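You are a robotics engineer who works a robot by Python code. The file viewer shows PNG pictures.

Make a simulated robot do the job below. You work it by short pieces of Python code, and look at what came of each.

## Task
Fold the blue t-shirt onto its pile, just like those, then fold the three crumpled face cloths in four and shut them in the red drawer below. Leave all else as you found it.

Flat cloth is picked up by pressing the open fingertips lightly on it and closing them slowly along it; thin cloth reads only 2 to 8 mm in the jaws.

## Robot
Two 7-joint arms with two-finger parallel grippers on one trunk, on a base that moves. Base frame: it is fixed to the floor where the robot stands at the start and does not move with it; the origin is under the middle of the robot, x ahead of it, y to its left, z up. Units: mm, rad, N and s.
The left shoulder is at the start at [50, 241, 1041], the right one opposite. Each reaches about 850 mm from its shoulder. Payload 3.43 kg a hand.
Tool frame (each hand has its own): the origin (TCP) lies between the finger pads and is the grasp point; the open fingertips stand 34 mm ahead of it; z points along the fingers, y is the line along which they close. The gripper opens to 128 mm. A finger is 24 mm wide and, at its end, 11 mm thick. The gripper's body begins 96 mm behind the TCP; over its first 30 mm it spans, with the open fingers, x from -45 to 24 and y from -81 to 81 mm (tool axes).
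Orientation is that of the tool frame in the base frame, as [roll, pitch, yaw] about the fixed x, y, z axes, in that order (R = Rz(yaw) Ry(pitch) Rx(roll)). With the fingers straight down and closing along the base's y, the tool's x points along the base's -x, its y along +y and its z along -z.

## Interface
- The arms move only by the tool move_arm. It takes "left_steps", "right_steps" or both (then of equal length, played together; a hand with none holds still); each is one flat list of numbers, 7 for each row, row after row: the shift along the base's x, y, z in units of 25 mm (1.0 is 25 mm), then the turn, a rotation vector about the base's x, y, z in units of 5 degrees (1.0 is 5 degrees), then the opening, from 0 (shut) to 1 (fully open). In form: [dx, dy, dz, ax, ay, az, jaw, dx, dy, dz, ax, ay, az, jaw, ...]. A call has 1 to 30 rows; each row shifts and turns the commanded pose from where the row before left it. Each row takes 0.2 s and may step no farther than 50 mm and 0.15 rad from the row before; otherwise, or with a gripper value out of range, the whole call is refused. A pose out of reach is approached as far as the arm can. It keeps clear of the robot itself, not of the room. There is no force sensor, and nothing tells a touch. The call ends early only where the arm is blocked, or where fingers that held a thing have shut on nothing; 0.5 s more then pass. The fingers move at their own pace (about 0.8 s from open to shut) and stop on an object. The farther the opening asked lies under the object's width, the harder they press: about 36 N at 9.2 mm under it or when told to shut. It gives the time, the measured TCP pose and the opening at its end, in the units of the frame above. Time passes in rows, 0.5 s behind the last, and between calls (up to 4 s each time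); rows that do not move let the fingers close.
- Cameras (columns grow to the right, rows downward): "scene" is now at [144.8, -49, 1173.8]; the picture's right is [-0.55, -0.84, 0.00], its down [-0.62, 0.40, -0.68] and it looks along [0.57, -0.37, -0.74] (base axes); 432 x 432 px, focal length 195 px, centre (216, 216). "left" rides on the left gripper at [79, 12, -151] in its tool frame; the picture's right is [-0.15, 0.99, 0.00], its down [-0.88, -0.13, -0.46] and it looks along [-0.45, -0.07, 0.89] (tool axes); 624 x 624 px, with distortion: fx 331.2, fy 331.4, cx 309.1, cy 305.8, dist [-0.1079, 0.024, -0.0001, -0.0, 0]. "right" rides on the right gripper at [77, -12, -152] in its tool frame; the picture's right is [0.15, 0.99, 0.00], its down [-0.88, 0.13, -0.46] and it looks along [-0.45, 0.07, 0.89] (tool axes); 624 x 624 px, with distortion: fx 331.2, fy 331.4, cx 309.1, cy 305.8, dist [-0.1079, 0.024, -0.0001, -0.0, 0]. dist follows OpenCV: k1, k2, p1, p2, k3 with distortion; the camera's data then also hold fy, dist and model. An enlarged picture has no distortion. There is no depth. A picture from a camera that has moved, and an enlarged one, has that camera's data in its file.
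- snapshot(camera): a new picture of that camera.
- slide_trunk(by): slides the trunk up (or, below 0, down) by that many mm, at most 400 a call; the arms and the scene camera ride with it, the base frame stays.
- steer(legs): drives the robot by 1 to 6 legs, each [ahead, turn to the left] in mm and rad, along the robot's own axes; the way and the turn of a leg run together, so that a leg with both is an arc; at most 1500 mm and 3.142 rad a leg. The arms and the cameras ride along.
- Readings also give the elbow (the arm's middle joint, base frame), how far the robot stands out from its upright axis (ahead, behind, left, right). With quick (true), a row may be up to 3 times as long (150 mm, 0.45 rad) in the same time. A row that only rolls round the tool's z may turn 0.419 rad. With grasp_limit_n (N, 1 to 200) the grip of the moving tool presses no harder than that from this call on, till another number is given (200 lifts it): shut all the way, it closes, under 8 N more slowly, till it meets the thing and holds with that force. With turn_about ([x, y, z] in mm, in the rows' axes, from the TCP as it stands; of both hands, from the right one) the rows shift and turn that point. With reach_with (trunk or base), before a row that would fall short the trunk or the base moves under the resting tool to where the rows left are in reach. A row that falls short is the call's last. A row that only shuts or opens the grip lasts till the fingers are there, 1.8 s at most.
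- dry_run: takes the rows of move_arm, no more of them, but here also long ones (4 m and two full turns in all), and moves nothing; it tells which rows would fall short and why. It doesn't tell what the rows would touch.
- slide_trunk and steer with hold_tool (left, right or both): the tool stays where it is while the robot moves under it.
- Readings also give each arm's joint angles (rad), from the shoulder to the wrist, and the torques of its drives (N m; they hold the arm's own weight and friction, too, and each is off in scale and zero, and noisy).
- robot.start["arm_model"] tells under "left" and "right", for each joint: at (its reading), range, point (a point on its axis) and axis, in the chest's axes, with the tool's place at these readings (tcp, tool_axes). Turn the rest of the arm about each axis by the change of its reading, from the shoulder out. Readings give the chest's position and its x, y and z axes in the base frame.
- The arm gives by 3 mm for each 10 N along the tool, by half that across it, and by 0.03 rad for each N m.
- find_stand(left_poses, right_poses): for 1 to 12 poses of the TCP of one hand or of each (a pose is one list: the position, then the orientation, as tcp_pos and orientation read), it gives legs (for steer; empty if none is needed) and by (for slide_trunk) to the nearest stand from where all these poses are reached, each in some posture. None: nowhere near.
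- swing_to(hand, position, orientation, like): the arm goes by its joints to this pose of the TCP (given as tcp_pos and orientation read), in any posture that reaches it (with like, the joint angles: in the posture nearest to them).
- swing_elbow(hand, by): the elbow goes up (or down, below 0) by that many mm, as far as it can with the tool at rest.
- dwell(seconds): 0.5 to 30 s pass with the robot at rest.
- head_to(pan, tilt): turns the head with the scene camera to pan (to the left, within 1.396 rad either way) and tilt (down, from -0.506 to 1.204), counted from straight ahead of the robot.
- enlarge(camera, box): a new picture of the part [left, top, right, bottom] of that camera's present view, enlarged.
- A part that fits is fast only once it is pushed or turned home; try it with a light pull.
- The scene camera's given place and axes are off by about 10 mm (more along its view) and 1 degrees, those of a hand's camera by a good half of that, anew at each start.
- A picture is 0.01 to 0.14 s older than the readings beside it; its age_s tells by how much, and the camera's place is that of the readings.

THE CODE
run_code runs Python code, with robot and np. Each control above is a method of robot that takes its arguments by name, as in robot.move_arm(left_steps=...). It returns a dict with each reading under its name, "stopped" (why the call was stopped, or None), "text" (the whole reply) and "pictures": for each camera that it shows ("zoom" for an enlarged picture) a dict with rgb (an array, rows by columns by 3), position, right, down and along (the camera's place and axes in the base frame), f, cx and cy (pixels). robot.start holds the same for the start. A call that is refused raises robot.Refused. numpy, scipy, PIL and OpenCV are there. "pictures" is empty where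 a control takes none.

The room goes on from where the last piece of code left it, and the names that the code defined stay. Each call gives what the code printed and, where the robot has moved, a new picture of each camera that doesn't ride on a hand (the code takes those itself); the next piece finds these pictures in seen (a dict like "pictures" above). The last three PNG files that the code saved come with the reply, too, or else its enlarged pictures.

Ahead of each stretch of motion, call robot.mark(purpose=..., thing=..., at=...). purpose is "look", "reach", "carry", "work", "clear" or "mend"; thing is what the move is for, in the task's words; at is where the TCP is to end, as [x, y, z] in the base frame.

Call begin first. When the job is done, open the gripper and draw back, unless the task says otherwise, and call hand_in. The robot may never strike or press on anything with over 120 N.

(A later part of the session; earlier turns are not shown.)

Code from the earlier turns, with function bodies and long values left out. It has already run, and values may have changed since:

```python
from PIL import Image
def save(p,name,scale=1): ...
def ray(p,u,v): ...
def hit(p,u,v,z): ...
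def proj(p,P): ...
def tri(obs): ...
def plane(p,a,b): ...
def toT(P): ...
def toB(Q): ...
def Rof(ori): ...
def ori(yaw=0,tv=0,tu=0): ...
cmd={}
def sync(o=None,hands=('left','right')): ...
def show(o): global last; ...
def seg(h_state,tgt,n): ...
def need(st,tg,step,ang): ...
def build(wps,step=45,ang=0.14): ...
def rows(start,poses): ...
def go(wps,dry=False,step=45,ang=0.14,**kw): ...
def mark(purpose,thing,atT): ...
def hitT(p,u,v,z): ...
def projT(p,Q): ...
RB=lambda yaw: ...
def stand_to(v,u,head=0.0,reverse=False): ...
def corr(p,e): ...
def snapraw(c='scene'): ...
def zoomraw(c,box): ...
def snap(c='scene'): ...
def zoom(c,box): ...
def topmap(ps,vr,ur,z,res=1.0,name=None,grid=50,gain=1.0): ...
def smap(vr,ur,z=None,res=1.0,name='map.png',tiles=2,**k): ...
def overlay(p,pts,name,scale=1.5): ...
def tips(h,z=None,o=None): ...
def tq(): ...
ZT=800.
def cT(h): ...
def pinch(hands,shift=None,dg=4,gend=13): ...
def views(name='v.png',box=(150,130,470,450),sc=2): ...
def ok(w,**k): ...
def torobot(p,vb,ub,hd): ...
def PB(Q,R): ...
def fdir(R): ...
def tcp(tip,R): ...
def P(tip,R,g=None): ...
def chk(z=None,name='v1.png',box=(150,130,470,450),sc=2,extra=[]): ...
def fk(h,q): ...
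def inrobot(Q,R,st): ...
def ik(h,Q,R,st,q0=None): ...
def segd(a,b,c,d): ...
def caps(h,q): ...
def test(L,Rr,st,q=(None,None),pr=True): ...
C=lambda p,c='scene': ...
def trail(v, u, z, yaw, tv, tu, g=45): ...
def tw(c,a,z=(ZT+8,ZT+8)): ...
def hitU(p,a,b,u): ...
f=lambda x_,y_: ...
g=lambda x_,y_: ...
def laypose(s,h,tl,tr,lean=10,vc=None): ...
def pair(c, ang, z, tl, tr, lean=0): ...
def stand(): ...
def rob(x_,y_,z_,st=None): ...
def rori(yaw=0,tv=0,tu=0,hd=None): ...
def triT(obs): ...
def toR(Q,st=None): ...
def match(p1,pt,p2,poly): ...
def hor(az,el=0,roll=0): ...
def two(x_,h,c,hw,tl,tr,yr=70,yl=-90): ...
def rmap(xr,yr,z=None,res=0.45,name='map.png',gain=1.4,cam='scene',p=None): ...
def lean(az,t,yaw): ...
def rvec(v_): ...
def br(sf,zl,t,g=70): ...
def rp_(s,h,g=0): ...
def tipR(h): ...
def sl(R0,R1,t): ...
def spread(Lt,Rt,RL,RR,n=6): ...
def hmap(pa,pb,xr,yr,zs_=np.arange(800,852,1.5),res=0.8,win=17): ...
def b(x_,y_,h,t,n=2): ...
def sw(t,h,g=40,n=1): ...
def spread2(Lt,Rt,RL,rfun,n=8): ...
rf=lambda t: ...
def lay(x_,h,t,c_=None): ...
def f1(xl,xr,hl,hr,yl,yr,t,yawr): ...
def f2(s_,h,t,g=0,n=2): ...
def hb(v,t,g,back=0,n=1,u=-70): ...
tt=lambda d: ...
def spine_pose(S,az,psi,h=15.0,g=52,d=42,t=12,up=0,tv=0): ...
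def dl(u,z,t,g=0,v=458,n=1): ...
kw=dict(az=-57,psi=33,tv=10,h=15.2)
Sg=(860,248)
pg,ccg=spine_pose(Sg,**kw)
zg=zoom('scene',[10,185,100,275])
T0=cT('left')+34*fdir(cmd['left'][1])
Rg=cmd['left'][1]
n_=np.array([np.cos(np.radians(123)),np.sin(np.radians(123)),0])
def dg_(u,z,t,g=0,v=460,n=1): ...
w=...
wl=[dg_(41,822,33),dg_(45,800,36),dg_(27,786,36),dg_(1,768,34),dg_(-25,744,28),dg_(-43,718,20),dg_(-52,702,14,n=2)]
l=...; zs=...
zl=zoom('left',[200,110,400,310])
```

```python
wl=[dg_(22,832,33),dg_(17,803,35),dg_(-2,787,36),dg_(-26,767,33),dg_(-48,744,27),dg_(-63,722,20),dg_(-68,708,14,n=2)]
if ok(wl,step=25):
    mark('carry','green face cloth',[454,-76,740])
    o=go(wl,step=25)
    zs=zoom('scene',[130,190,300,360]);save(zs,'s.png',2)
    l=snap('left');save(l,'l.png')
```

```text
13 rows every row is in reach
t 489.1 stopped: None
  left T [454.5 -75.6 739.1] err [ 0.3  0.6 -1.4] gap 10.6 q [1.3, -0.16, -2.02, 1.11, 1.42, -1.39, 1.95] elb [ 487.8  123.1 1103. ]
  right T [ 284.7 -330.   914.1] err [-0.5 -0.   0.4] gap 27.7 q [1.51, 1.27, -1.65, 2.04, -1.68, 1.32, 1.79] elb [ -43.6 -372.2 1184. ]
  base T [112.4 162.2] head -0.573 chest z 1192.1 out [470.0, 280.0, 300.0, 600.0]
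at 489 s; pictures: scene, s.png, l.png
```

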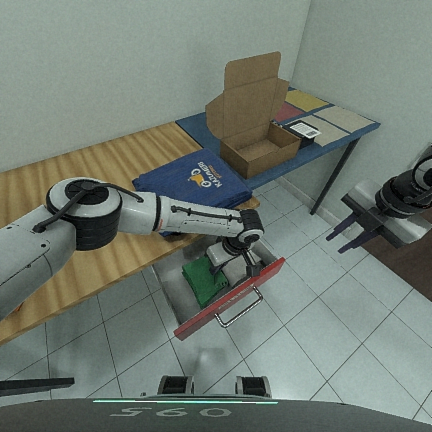

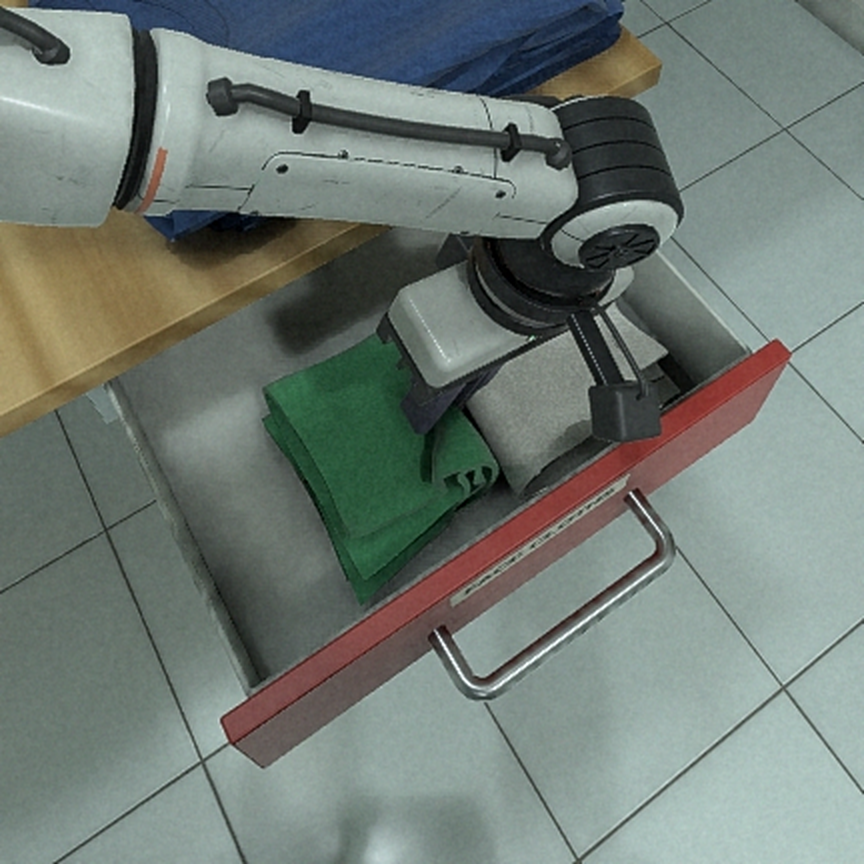

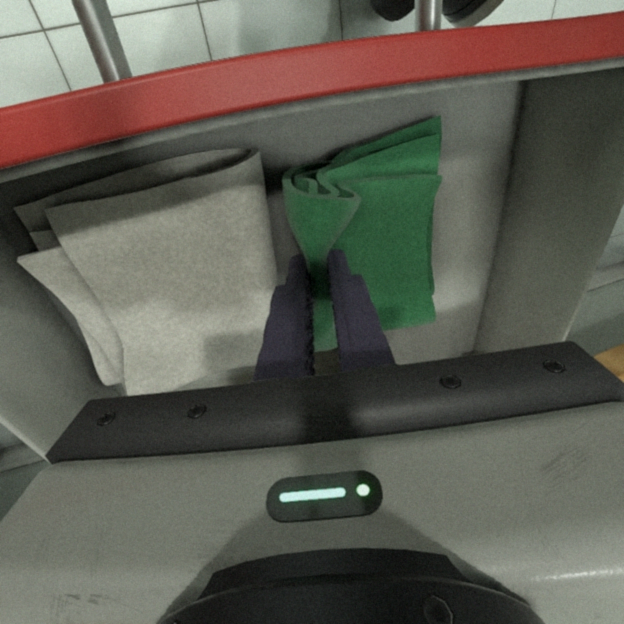

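```python
print(hitT(l,441,117,686),hitT(l,436,320,690),hitT(l,441,177,705))
u1=-31
w=[dg_(u1,699.5,12,n=3),dg_(u1-5,700.5,12,23,n=2),dg_(u1-13,706,12,46,n=2),dg_(u1-18,748,12,52,n=2),dict(left=P([465,-20,860],ori(-8,5,4),52))]
if ok(w):
    mark('carry','green face cloth',[454,u1-7,732])
    o=go(w)
    zs=zoom('scene',[130,190,300,360]);save(zs,'s.png',2)
    l=snap('left');save(l,'l.png')
    zl=zoom('left',[150,80,450,380]);m=topmap(zl,(350,560),(-240,110),700,0.35,'map.png',gain=1.5)
```

```text
[387.7  27.1 686. ] [551.2  37.4 690. ] [418.1  17.1 705. ]
12 rows every row is in reach
t 492.0 stopped: None
  left T [461.5 -22.  894. ] err [-0.5  0.4  0.2] gap 51.8 q [1.64, 0.26, -1.84, 1.79, 1.53, -1.42, 1.97] elb [ 569.6  222.6 1205. ]
  right T [ 284.9 -330.2  914.4] err [-0.3 -0.2  0.7] gap 27.7 q [1.51, 1.27, -1.65, 2.05, -1.68, 1.33, 1.79] elb [ -43.6 -372.2 1182. ]
  base T [112.4 162.2] head -0.573 chest z 1190.4 out [470.0, 280.0, 360.0, 600.0]
at 492 s; pictures: scene, s.png, l.png, map.png
```

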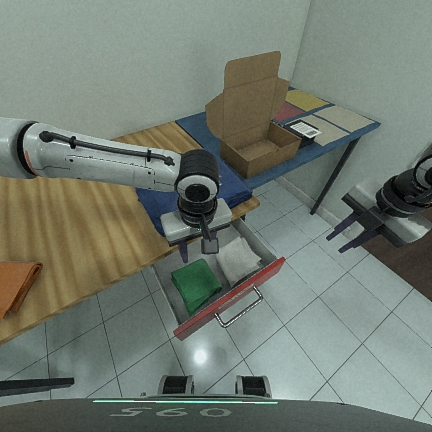

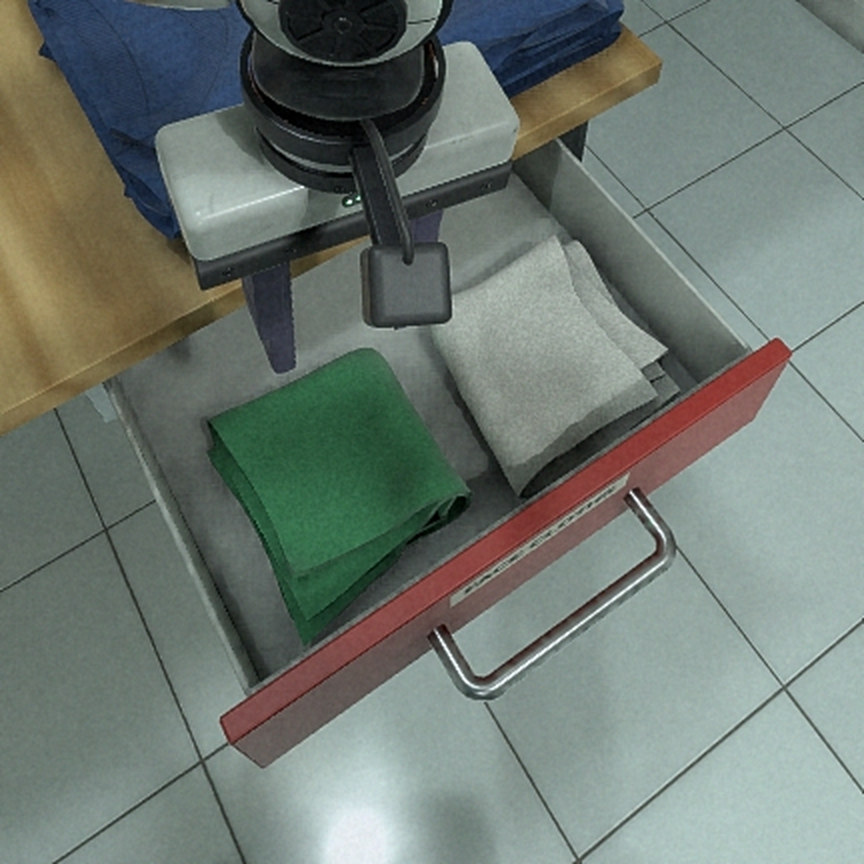

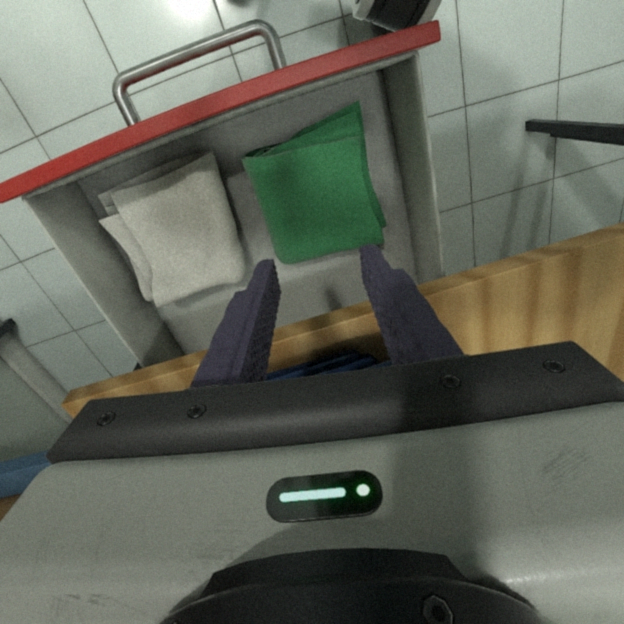

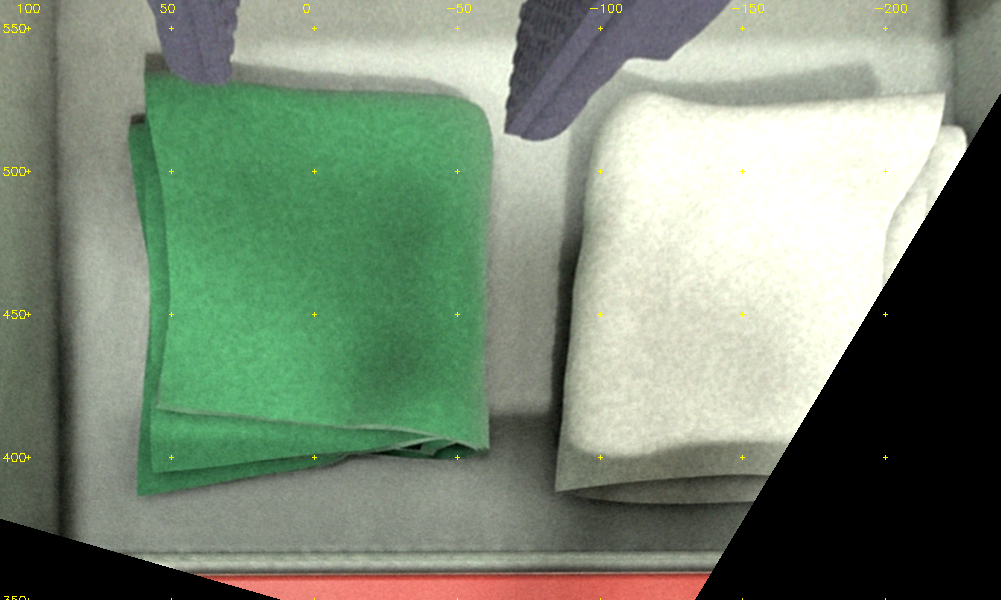

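```python
So=(736,404);kw=dict(az=-35,psi=-125,tv=0,h=13.6)
w=[dict(left=P([500,90,910],ori(-35,2,2),52)),dict(left=P([630,280,915],ori(-85,-5,5),52)),dict(left=spine_pose(So,up=70,**kw)[0])]
if ok(w+[dict(left=spine_pose(So,**kw)[0])]):
    mark('reach','orange face cloth',spine_pose(So,**kw)[0][0])
    o=go(w)
    zl=zoom('left',[140,80,480,420]);save(zl,'l.png',1.4)
    m=topmap(zl,(580,800),(330,560),ZT+13,0.3,'map.png',gain=1.3)
```

```text
19 rows every row is in reach
t 495.8 stopped: None
  left T [728.2 409.2 910.5] err [-0.  -0.2 -1. ] gap 51.8 q [1.68, 1.34, -1.87, 1.4, 1.63, -1.59, -1.56] elb [ 517.8  538.5 1196. ]
  right T [ 285.  -330.   914.2] err [-0.3 -0.   0.5] gap 27.7 q [1.51, 1.27, -1.65, 2.04, -1.68, 1.32, 1.79] elb [ -43.6 -372.2 1184. ]
  base T [112.4 162.2] head -0.573 chest z 1192.2 out [480.0, 280.0, 640.0, 600.0]
at 496 s; pictures: scene, l.png, map.png
```

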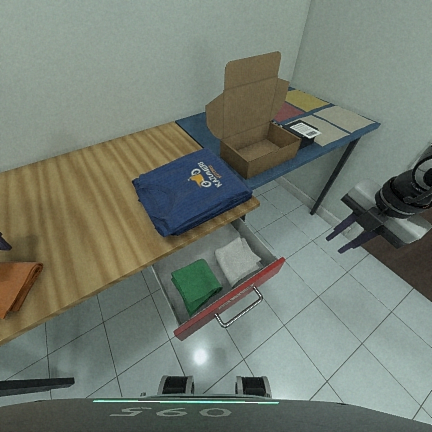

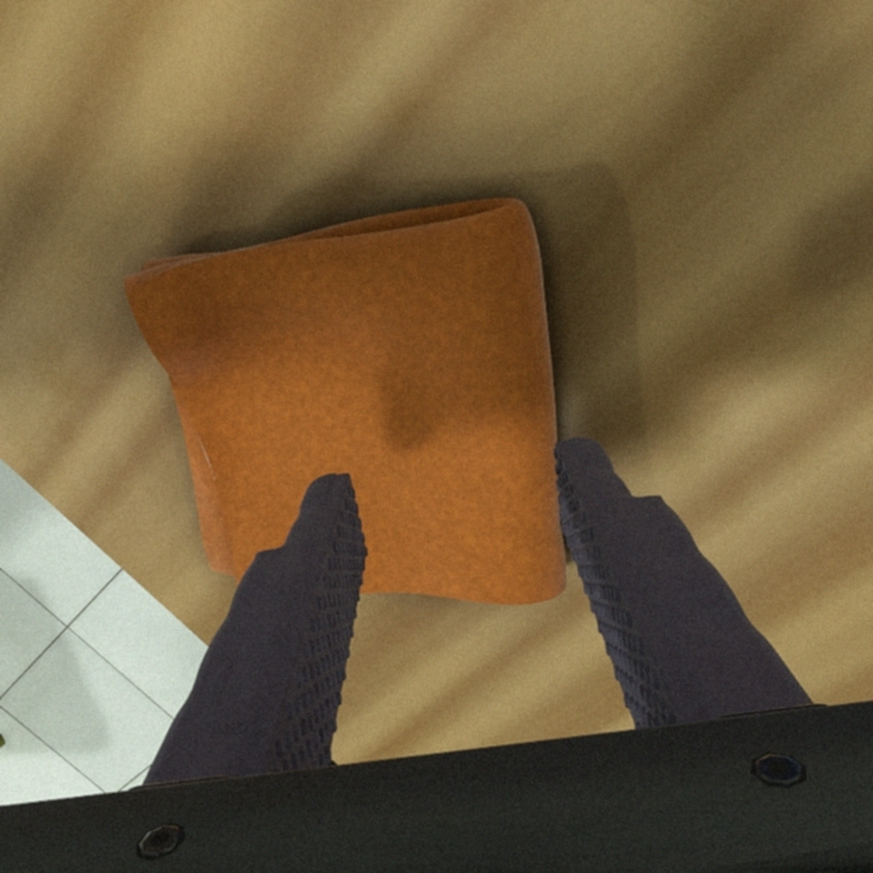

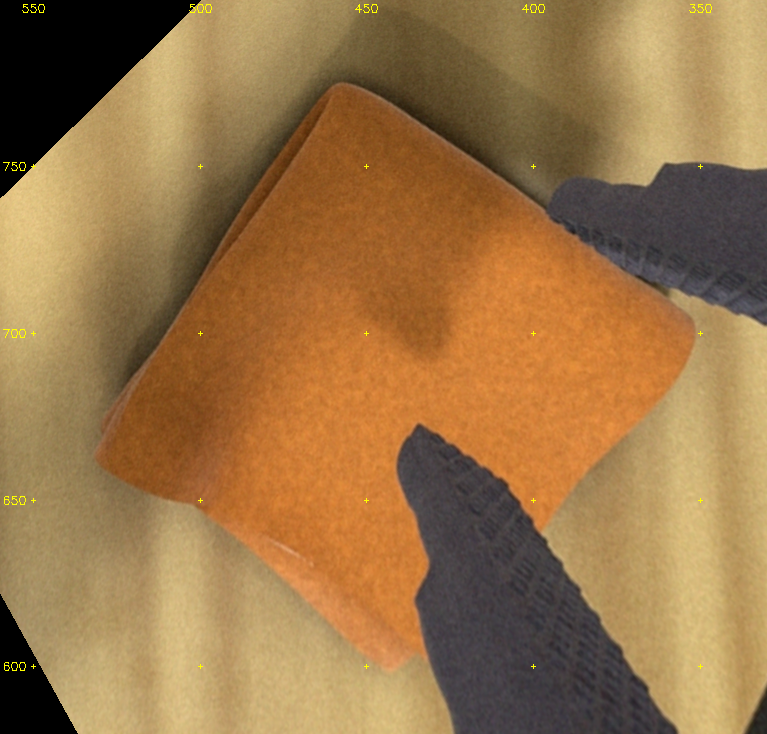

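```python
So=(740.5,403.5);kw['h']=14.2;po,cco=spine_pose(So,**kw)
o=go([dict(left=spine_pose(So,up=24,**kw)[0],n=2),dict(left=po,n=3)])
o=pinch(['left'],shift={'left':-cco*20+[0,0,-1.5]},dg=4,gend=20)
zl=zoom('left',[120,80,480,440]);save(zl,'l.png',1.4)
zg=zoom('scene',[0,230,100,330]);save(zg,'g.png',2)
```

```text
t 497.2 stopped: None
  left T [732.4 408.8 841.9] err [-0.3 -0.1 -0.2] gap 51.8 q [1.51, 1.27, -1.89, 1.31, 1.65, -1.41, -1.58] elb [ 530.1  523.1 1179. ]
  right T [ 284.8 -330.1  914.3] err [-0.5 -0.1  0.6] gap 27.7 q [1.51, 1.27, -1.65, 2.04, -1.68, 1.32, 1.79] elb [ -43.6 -372.2 1184. ]
  base T [112.4 162.2] head -0.573 chest z 1192.3 out [480.0, 280.0, 640.0, 600.0]
t 499.7 stopped: None
  left T [718.2 418.2 845.9] err [ 0.2 -1.1  1.4] gap 9.0 q [1.52, 1.33, -1.88, 1.39, 1.63, -1.42, -1.57] elb [ 518.2  537.6 1181. ]
  right T [ 284.7 -330.2  914.1] err [-0.6 -0.2  0.4] gap 27.7 q [1.51, 1.27, -1.65, 2.04, -1.68, 1.32, 1.79] elb [ -43.6 -372.2 1184. ]
  base T [112.4 162.2] head -0.573 chest z 1192.2 out [470.0, 280.0, 640.0, 600.0]
at 500 s; pictures: scene, l.png, g.png
```

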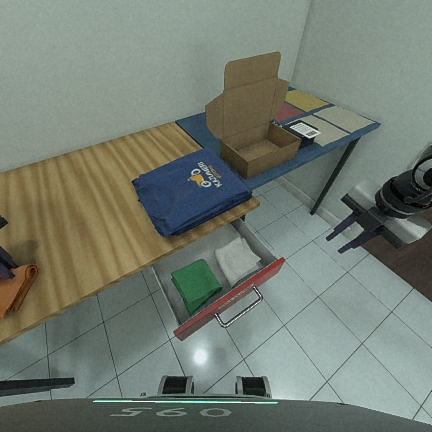

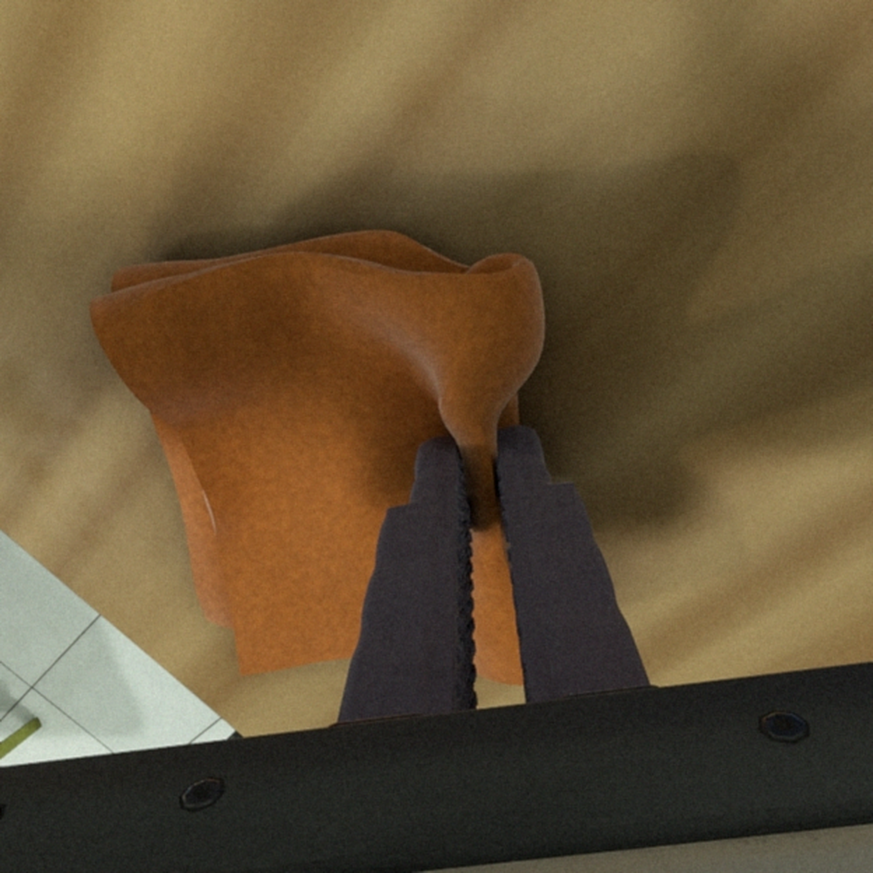

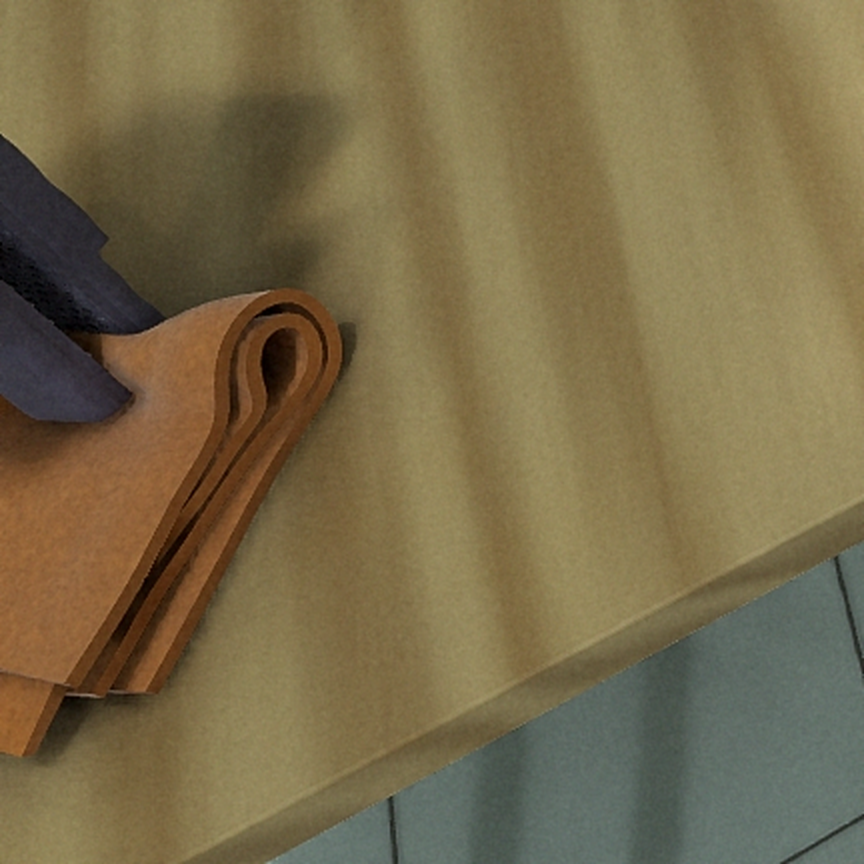

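```python
T0=cT('left')+34*fdir(cmd['left'][1]);Ro=cmd['left'][1];n_=np.array([np.cos(np.radians(145)),np.sin(np.radians(145)),0])
def oo(psi,t): a=np.radians(psi-90);return ori(psi,t*np.cos(a),t*np.sin(a))
print((oo(-125,12)*Ro.inv()).magnitude())
w=[dict(left=P(T0+n_*10+[0,0,35],Ro,0),n=2),dict(left=P(T0+n_*24+[0,0,108],Ro,0),n=2),dict(left=P([620,340,935],oo(-88,13),0)),dict(left=P([520,190,930],oo(-46,16),0)),
   dict(left=P([468,30,905],oo(-14,24),0)),dict(left=P([460,-115,862],oo(0,34),0))]
wl=[dl(-124,834,36,v=460),dl(-100,818,36,v=460),dl(-65,800,35,v=460),dl(-30,778,30,v=460),dl(0,752,22,v=460),dl(20,733,15,v=460),dl(28,724,12,v=460,n=2)]
if ok(w+wl,step=38):
    mark('carry','orange face cloth',[460,-96,890])
    o=go(w,step=38)
```

```text
5.078327053426189e-17
34 rows every row is in reach
t 505.0 stopped: None
  left T [459.1 -95.4 889.2] err [-0.9  0.6 -1. ] gap 8.6 q [1.45, 0.51, -1.8, 1.99, 0.98, -0.86, 2.26] elb [ 586.8  300.1 1154. ]
  right T [ 285.1 -329.6  914.2] err [-0.2  0.4  0.5] gap 27.7 q [1.51, 1.27, -1.65, 2.04, -1.68, 1.32, 1.79] elb [ -43.6 -372.2 1184. ]
  base T [112.4 162.2] head -0.573 chest z 1192.0 out [470.0, 280.0, 440.0, 590.0]
at 505 s; pictures: scene
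```

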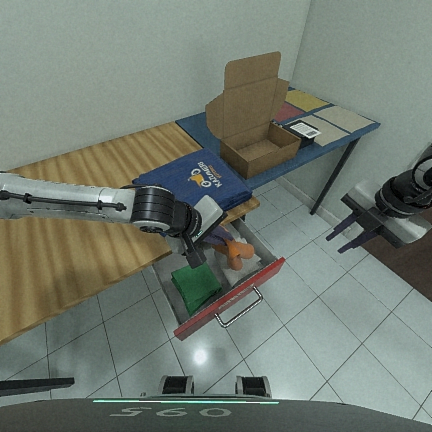

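```python
zs=zoom('scene',[130,190,300,360]);save(zs,'s.png',2)
l=snap('left');save(l,'l.png');r=snap('right');save(r,'r.png')
```

```text
at 506 s; pictures: s.png, l.png, r.png
```

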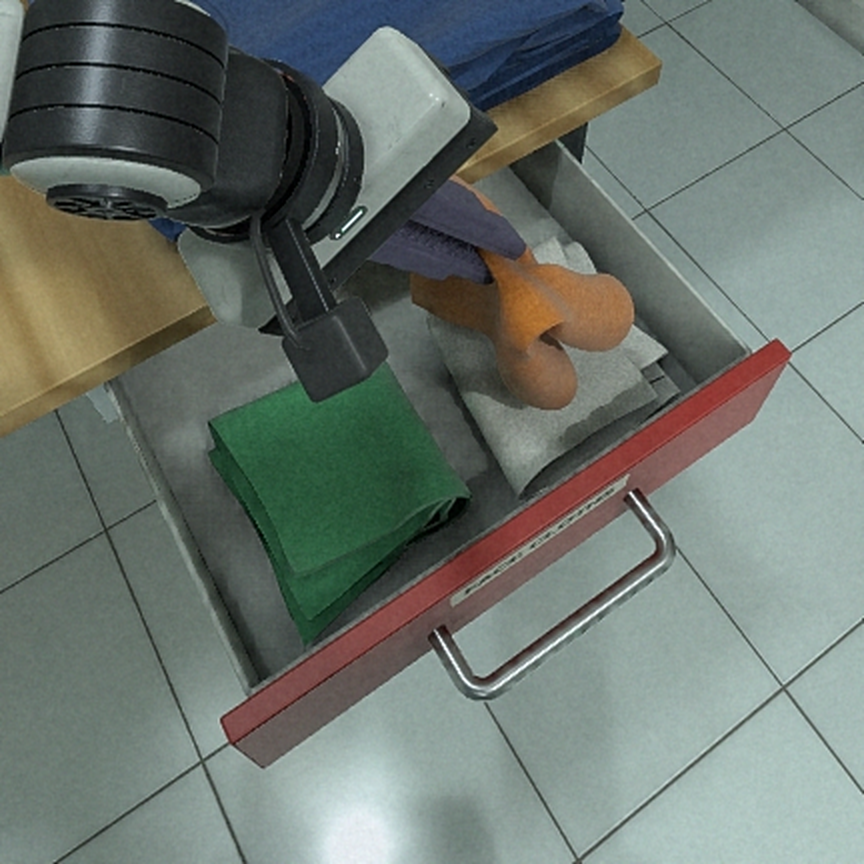

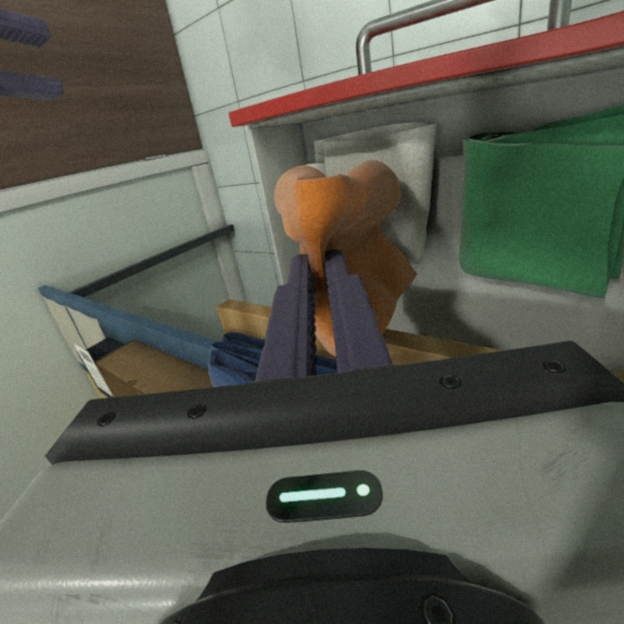

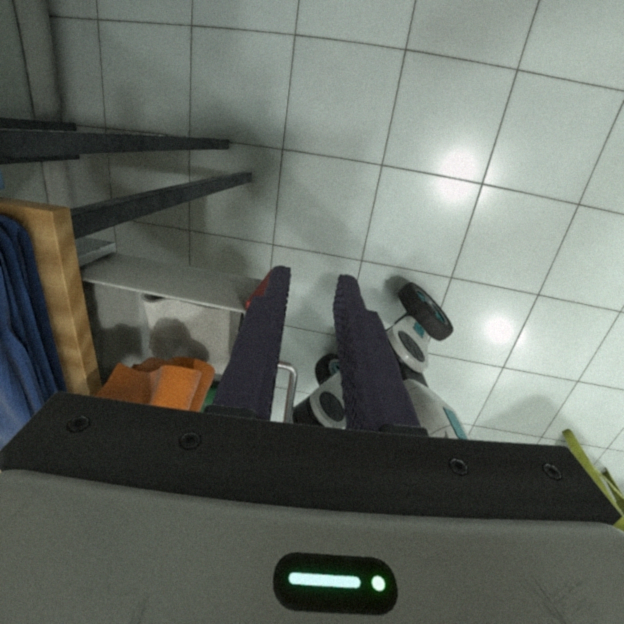

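```python
print(*triT([(zs,412/2,303/2),(l,417,272)]))
print('loop bottom-half',*triT([(zs,540/2,378/2),(l,375,185)]))
print('loop top-half',*triT([(zs,603/2,315/2),(l,297,190)]))
zr=zoom('right',[70,310,250,490]);save(zr,'r.png',1.4)
zl=zoom('left',[250,140,450,340]);save(zl,'l.png',1.4)
zs2=zoom('scene',[195,212,267,284]);save(zs2,'s.png',2)
```

```text
[480.2 -69.1 811.4] [3.4, 3.4]
loop bottom-half [ 431.2 -129.9  734.6] [0.4, 0.4]
loop top-half [ 418.4 -158.8  809.9] [0.2, 0.2]
at 508 s; pictures: r.png, l.png, s.png
```

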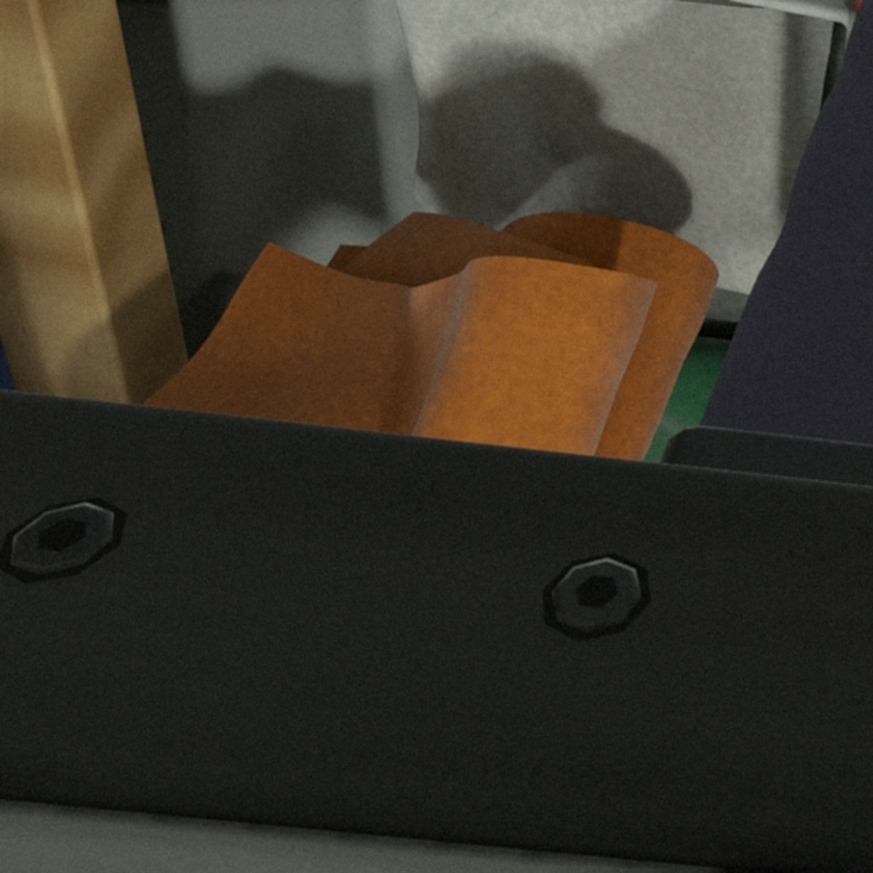

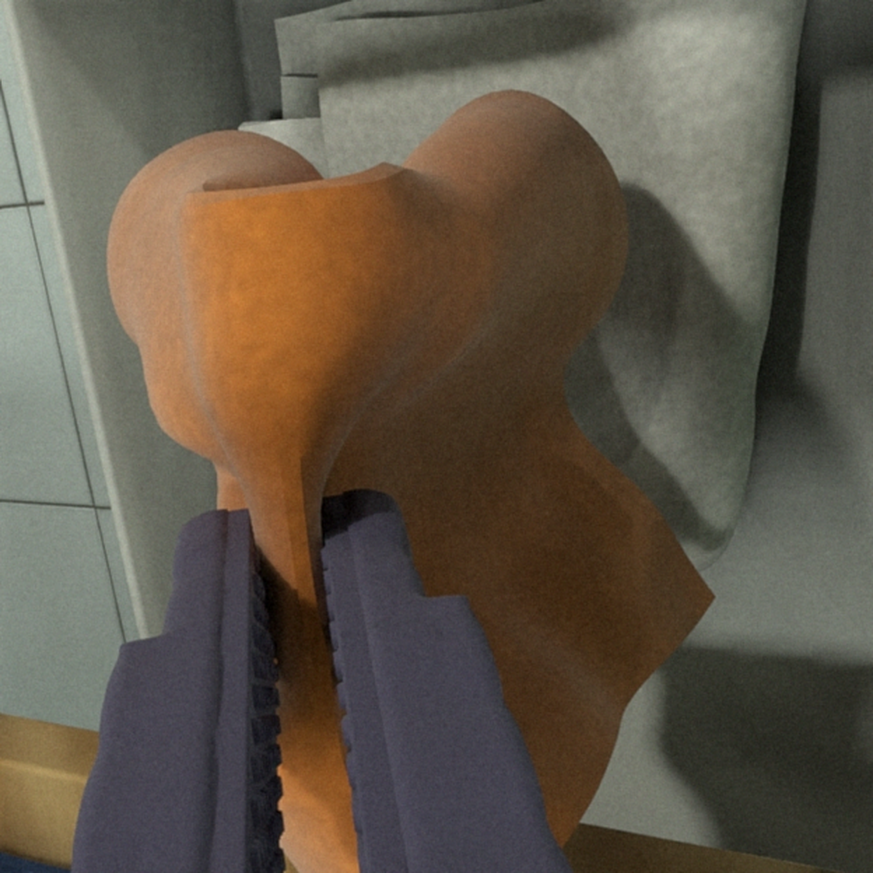

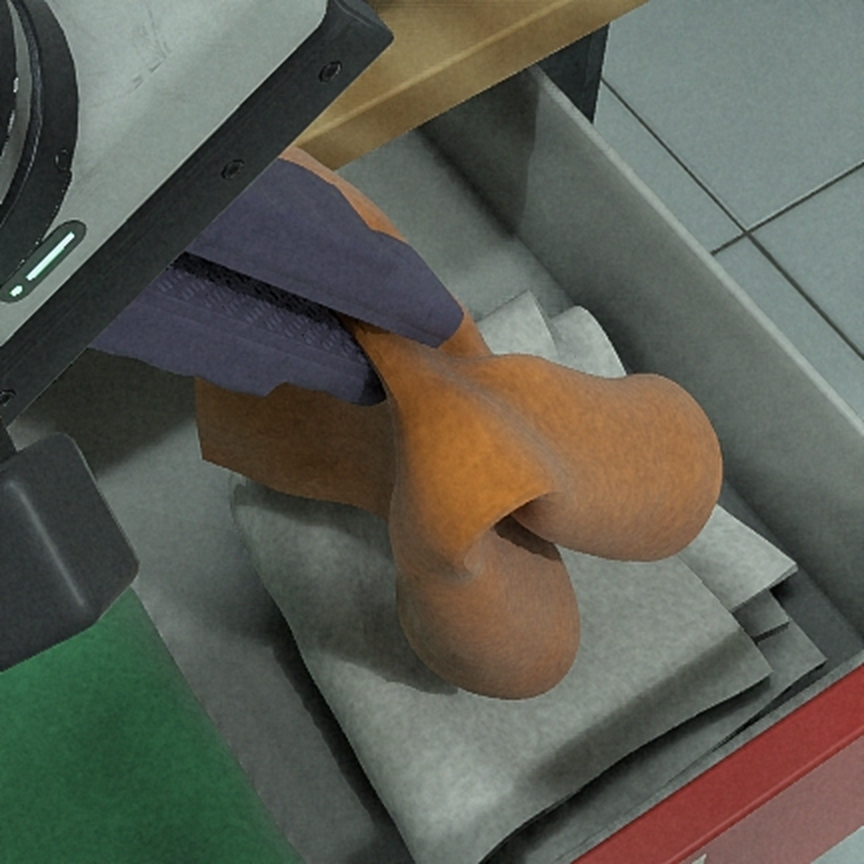

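```python
wl=[dl(-126,828,37,v=462),dl(-102,812,37,v=462),dl(-68,796,35,v=462),dl(-32,776,30,v=462),dl(-2,752,22,v=462),dl(19,734,15,v=462),dl(28,725,12,v=462,n=2)]
if ok(wl,step=25):
    mark('carry','orange face cloth',[462,35,758])
    o=go(wl,step=25)
    zs=zoom('scene',[130,190,300,360]);save(zs,'s.png',2)
    l=snap('left');save(l,'l.png')
```

```text
13 rows every row is in reach
t 510.7 stopped: None
  left T [462.   36.  757.3] err [-0.  1. -1.] gap 8.6 q [1.35, 0.58, -2.03, 1.97, 1.0, -0.95, 2.18] elb [ 584.5  325.3 1124. ]
  right T [ 285.  -329.8  914. ] err [-0.3  0.2  0.3] gap 27.7 q [1.51, 1.27, -1.65, 2.05, -1.68, 1.32, 1.79] elb [ -43.6 -372.2 1183. ]
  base T [112.4 162.2] head -0.573 chest z 1191.2 out [470.0, 280.0, 460.0, 600.0]
at 511 s; pictures: scene, s.png, l.png
```

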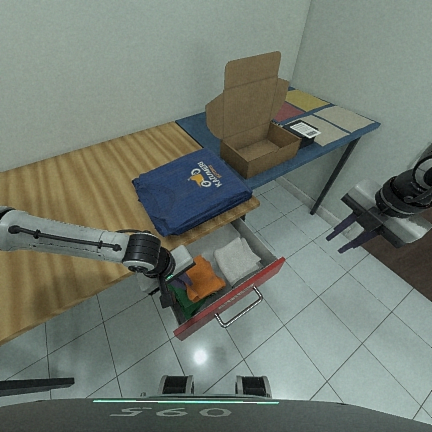

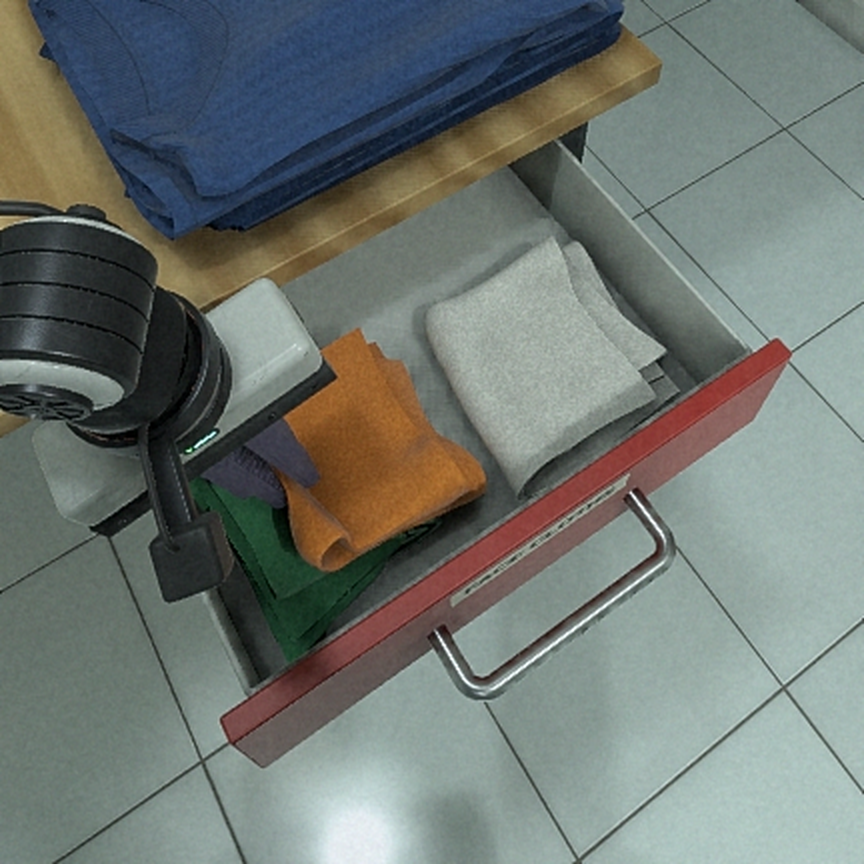

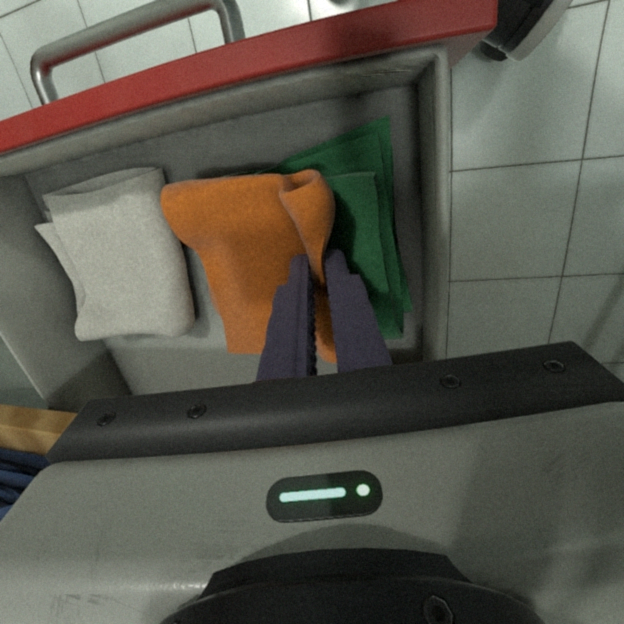

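```python
zs2=zoom('scene',[170,242,242,314]);im=np.clip(255*(zs2['rgb']/255.)**.7,0,255).astype(np.uint8);Image.fromarray(im).resize((864,864),Image.LANCZOS).save('s.png')
r=snap('right');save(r,'r.png')
zl=zoom('left',[140,100,440,400]);im=np.clip(255*(zl['rgb']/255.)**.7,0,255).astype(np.uint8);Image.fromarray(im).resize((873,873),Image.LANCZOS).save('l.png')
```

```text
at 511 s; pictures: s.png, r.png, l.png
```

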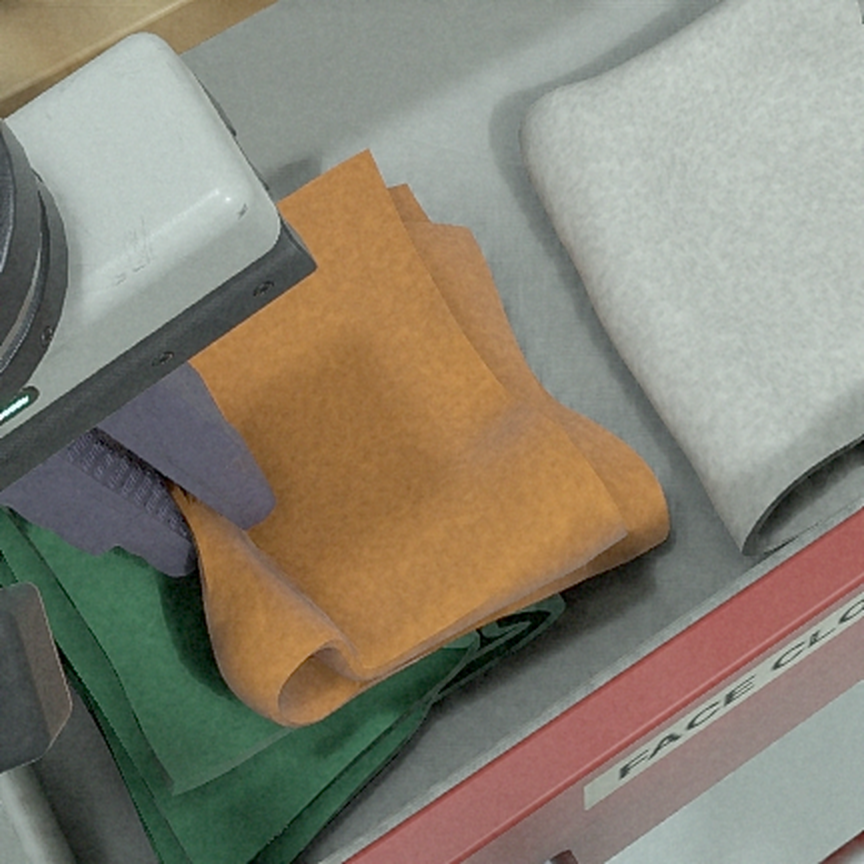

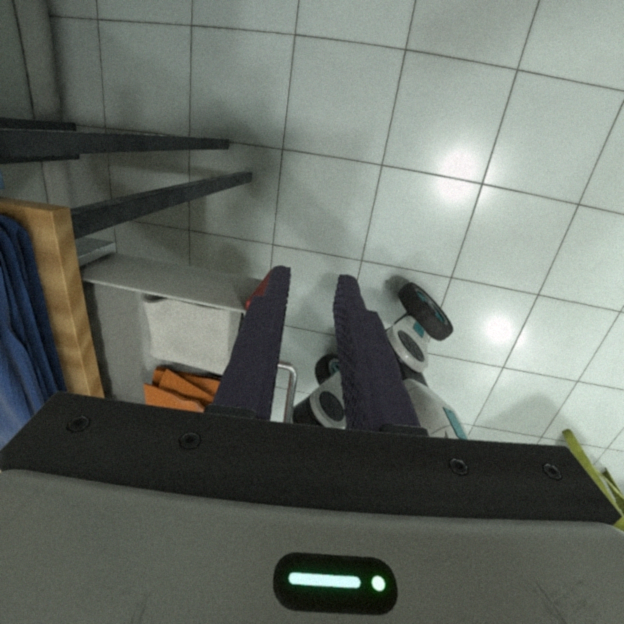

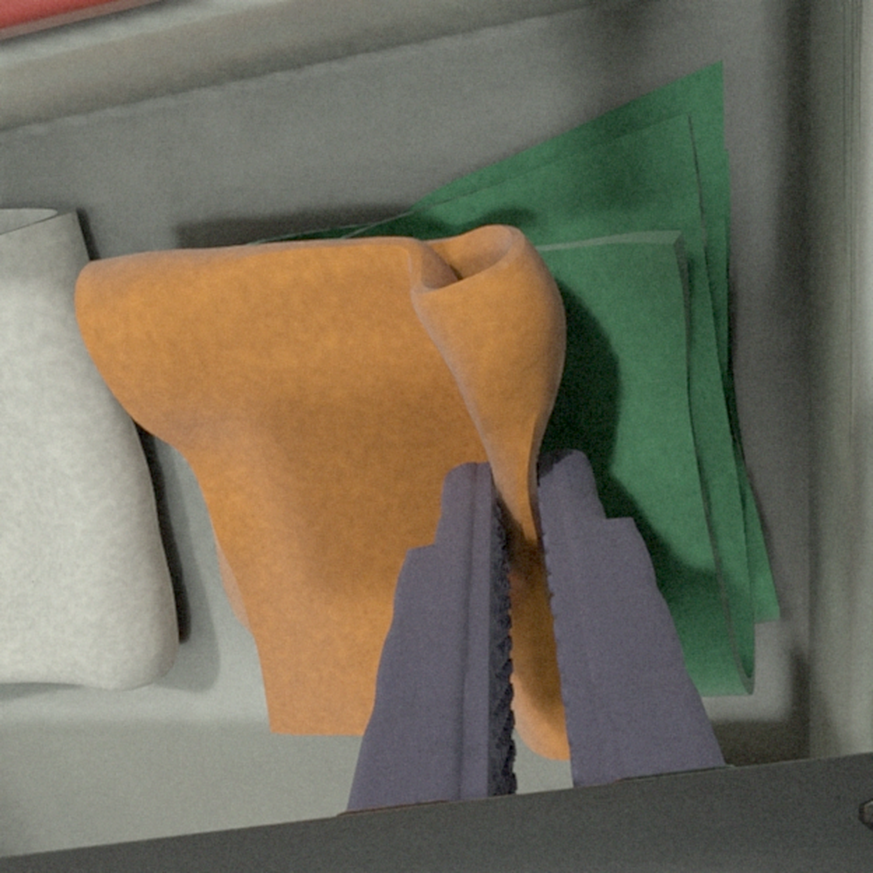

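```python
zr=zoom('right',[125,330,235,440]);im=np.clip(255*(zr['rgb']/255.)**.65,0,255).astype(np.uint8);Image.fromarray(im).resize((873,873),Image.LANCZOS).save('r.png')
```

```text
at 511 s; pictures: r.png
```

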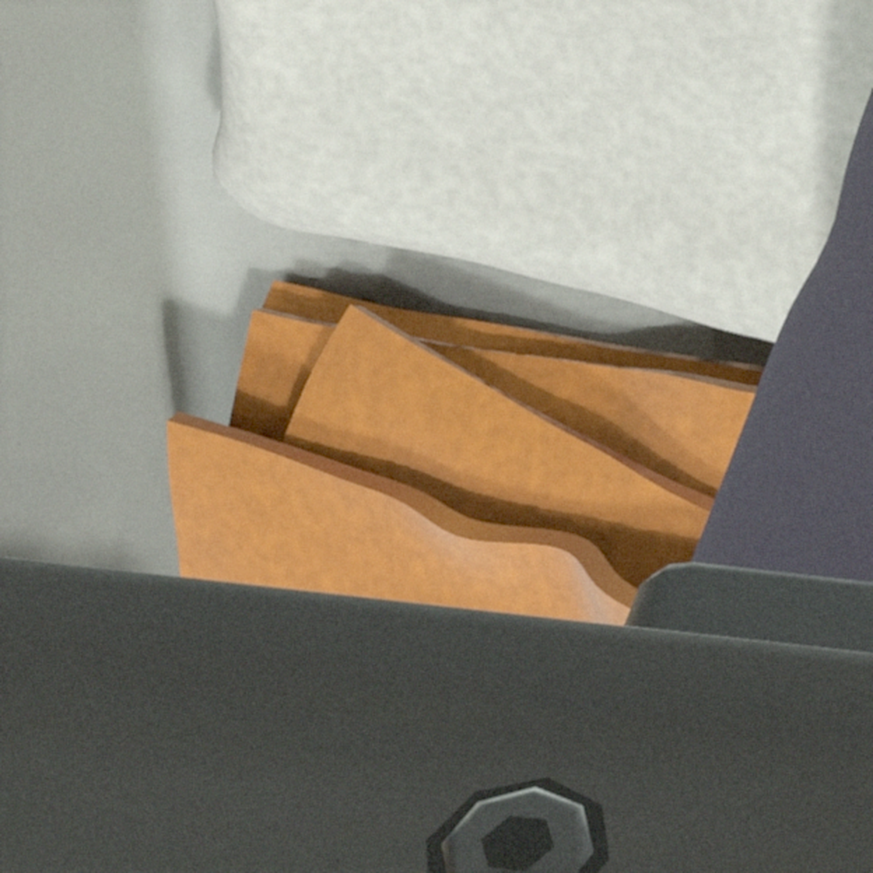

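```python
u1=33
w=[dl(u1,722,12,v=462,n=2),dl(u1+4,724,12,21,v=462,n=2),dl(u1+11,731,10,42,v=462,n=2),dl(u1+13,775,8,46,v=462,n=2),dl(u1+30,850,10,46,v=462),dict(left=P([470,170,900],ori(0,0,-14),46))]
if ok(w):
    mark('clear','orange face cloth',[470,178,933])
    o=go(w)
    zs=zoom('scene',[140,205,290,355]);im=np.clip(255*(zs['rgb']/255.)**.75,0,255).astype(np.uint8);Image.fromarray(im).resize((864,864),Image.LANCZOS).save('s.png')
    l=snap('left');save(l,'l.png')
    zr=zoom('right',[100,280,270,450]);save(zr,'r.png',1.4)
```

```text
13 rows left hand would fall short: row 13 (row 13: joint 4 at its end (1 is at the shoulder); short by 18.0 mm and 0.017 rad; the last pose is in reach with the trunk moved by -100.0 mm; with reach_with the robot looks for a place from which the rows are in reach)
at 511 s; pictures: scene
```

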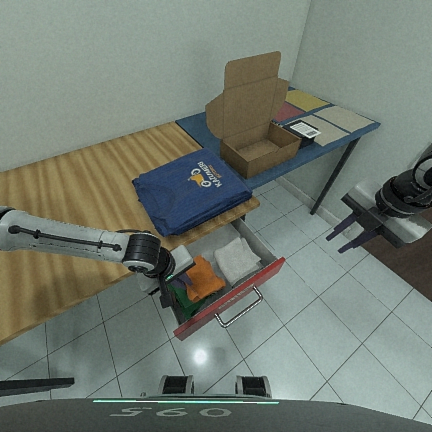

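```python
w[-1]=dict(left=P([520,150,900],ori(0,0,-8),46))
if ok(w):
    mark('clear','orange face cloth',[520,155,934])
    o=go(w)
    zs=zoom('scene',[140,205,290,355]);im=np.clip(255*(zs['rgb']/255.)**.75,0,255).astype(np.uint8);Image.fromarray(im).resize((864,864),Image.LANCZOS).save('s.png')
    l=snap('left');save(l,'l.png')
    zr=zoom('right',[100,280,270,450]);save(zr,'r.png',1.4)
```

```text
13 rows every row is in reach
t 513.8 stopped: None
  left T [519.7 155.2 932.8] err [-0.3  0.5 -0.9] gap 45.7 q [1.8, 1.12, -1.92, 2.32, 1.52, -1.26, 1.76] elb [ 554.1  483.4 1218. ]
  right T [ 285.  -330.   914.2] err [-0.3 -0.   0.5] gap 27.7 q [1.51, 1.27, -1.65, 2.05, -1.68, 1.32, 1.79] elb [ -43.6 -372.2 1182. ]
  base T [112.4 162.2] head -0.573 chest z 1190.2 out [470.0, 280.0, 580.0, 600.0]
at 514 s; pictures: scene, s.png, l.png, r.png
```

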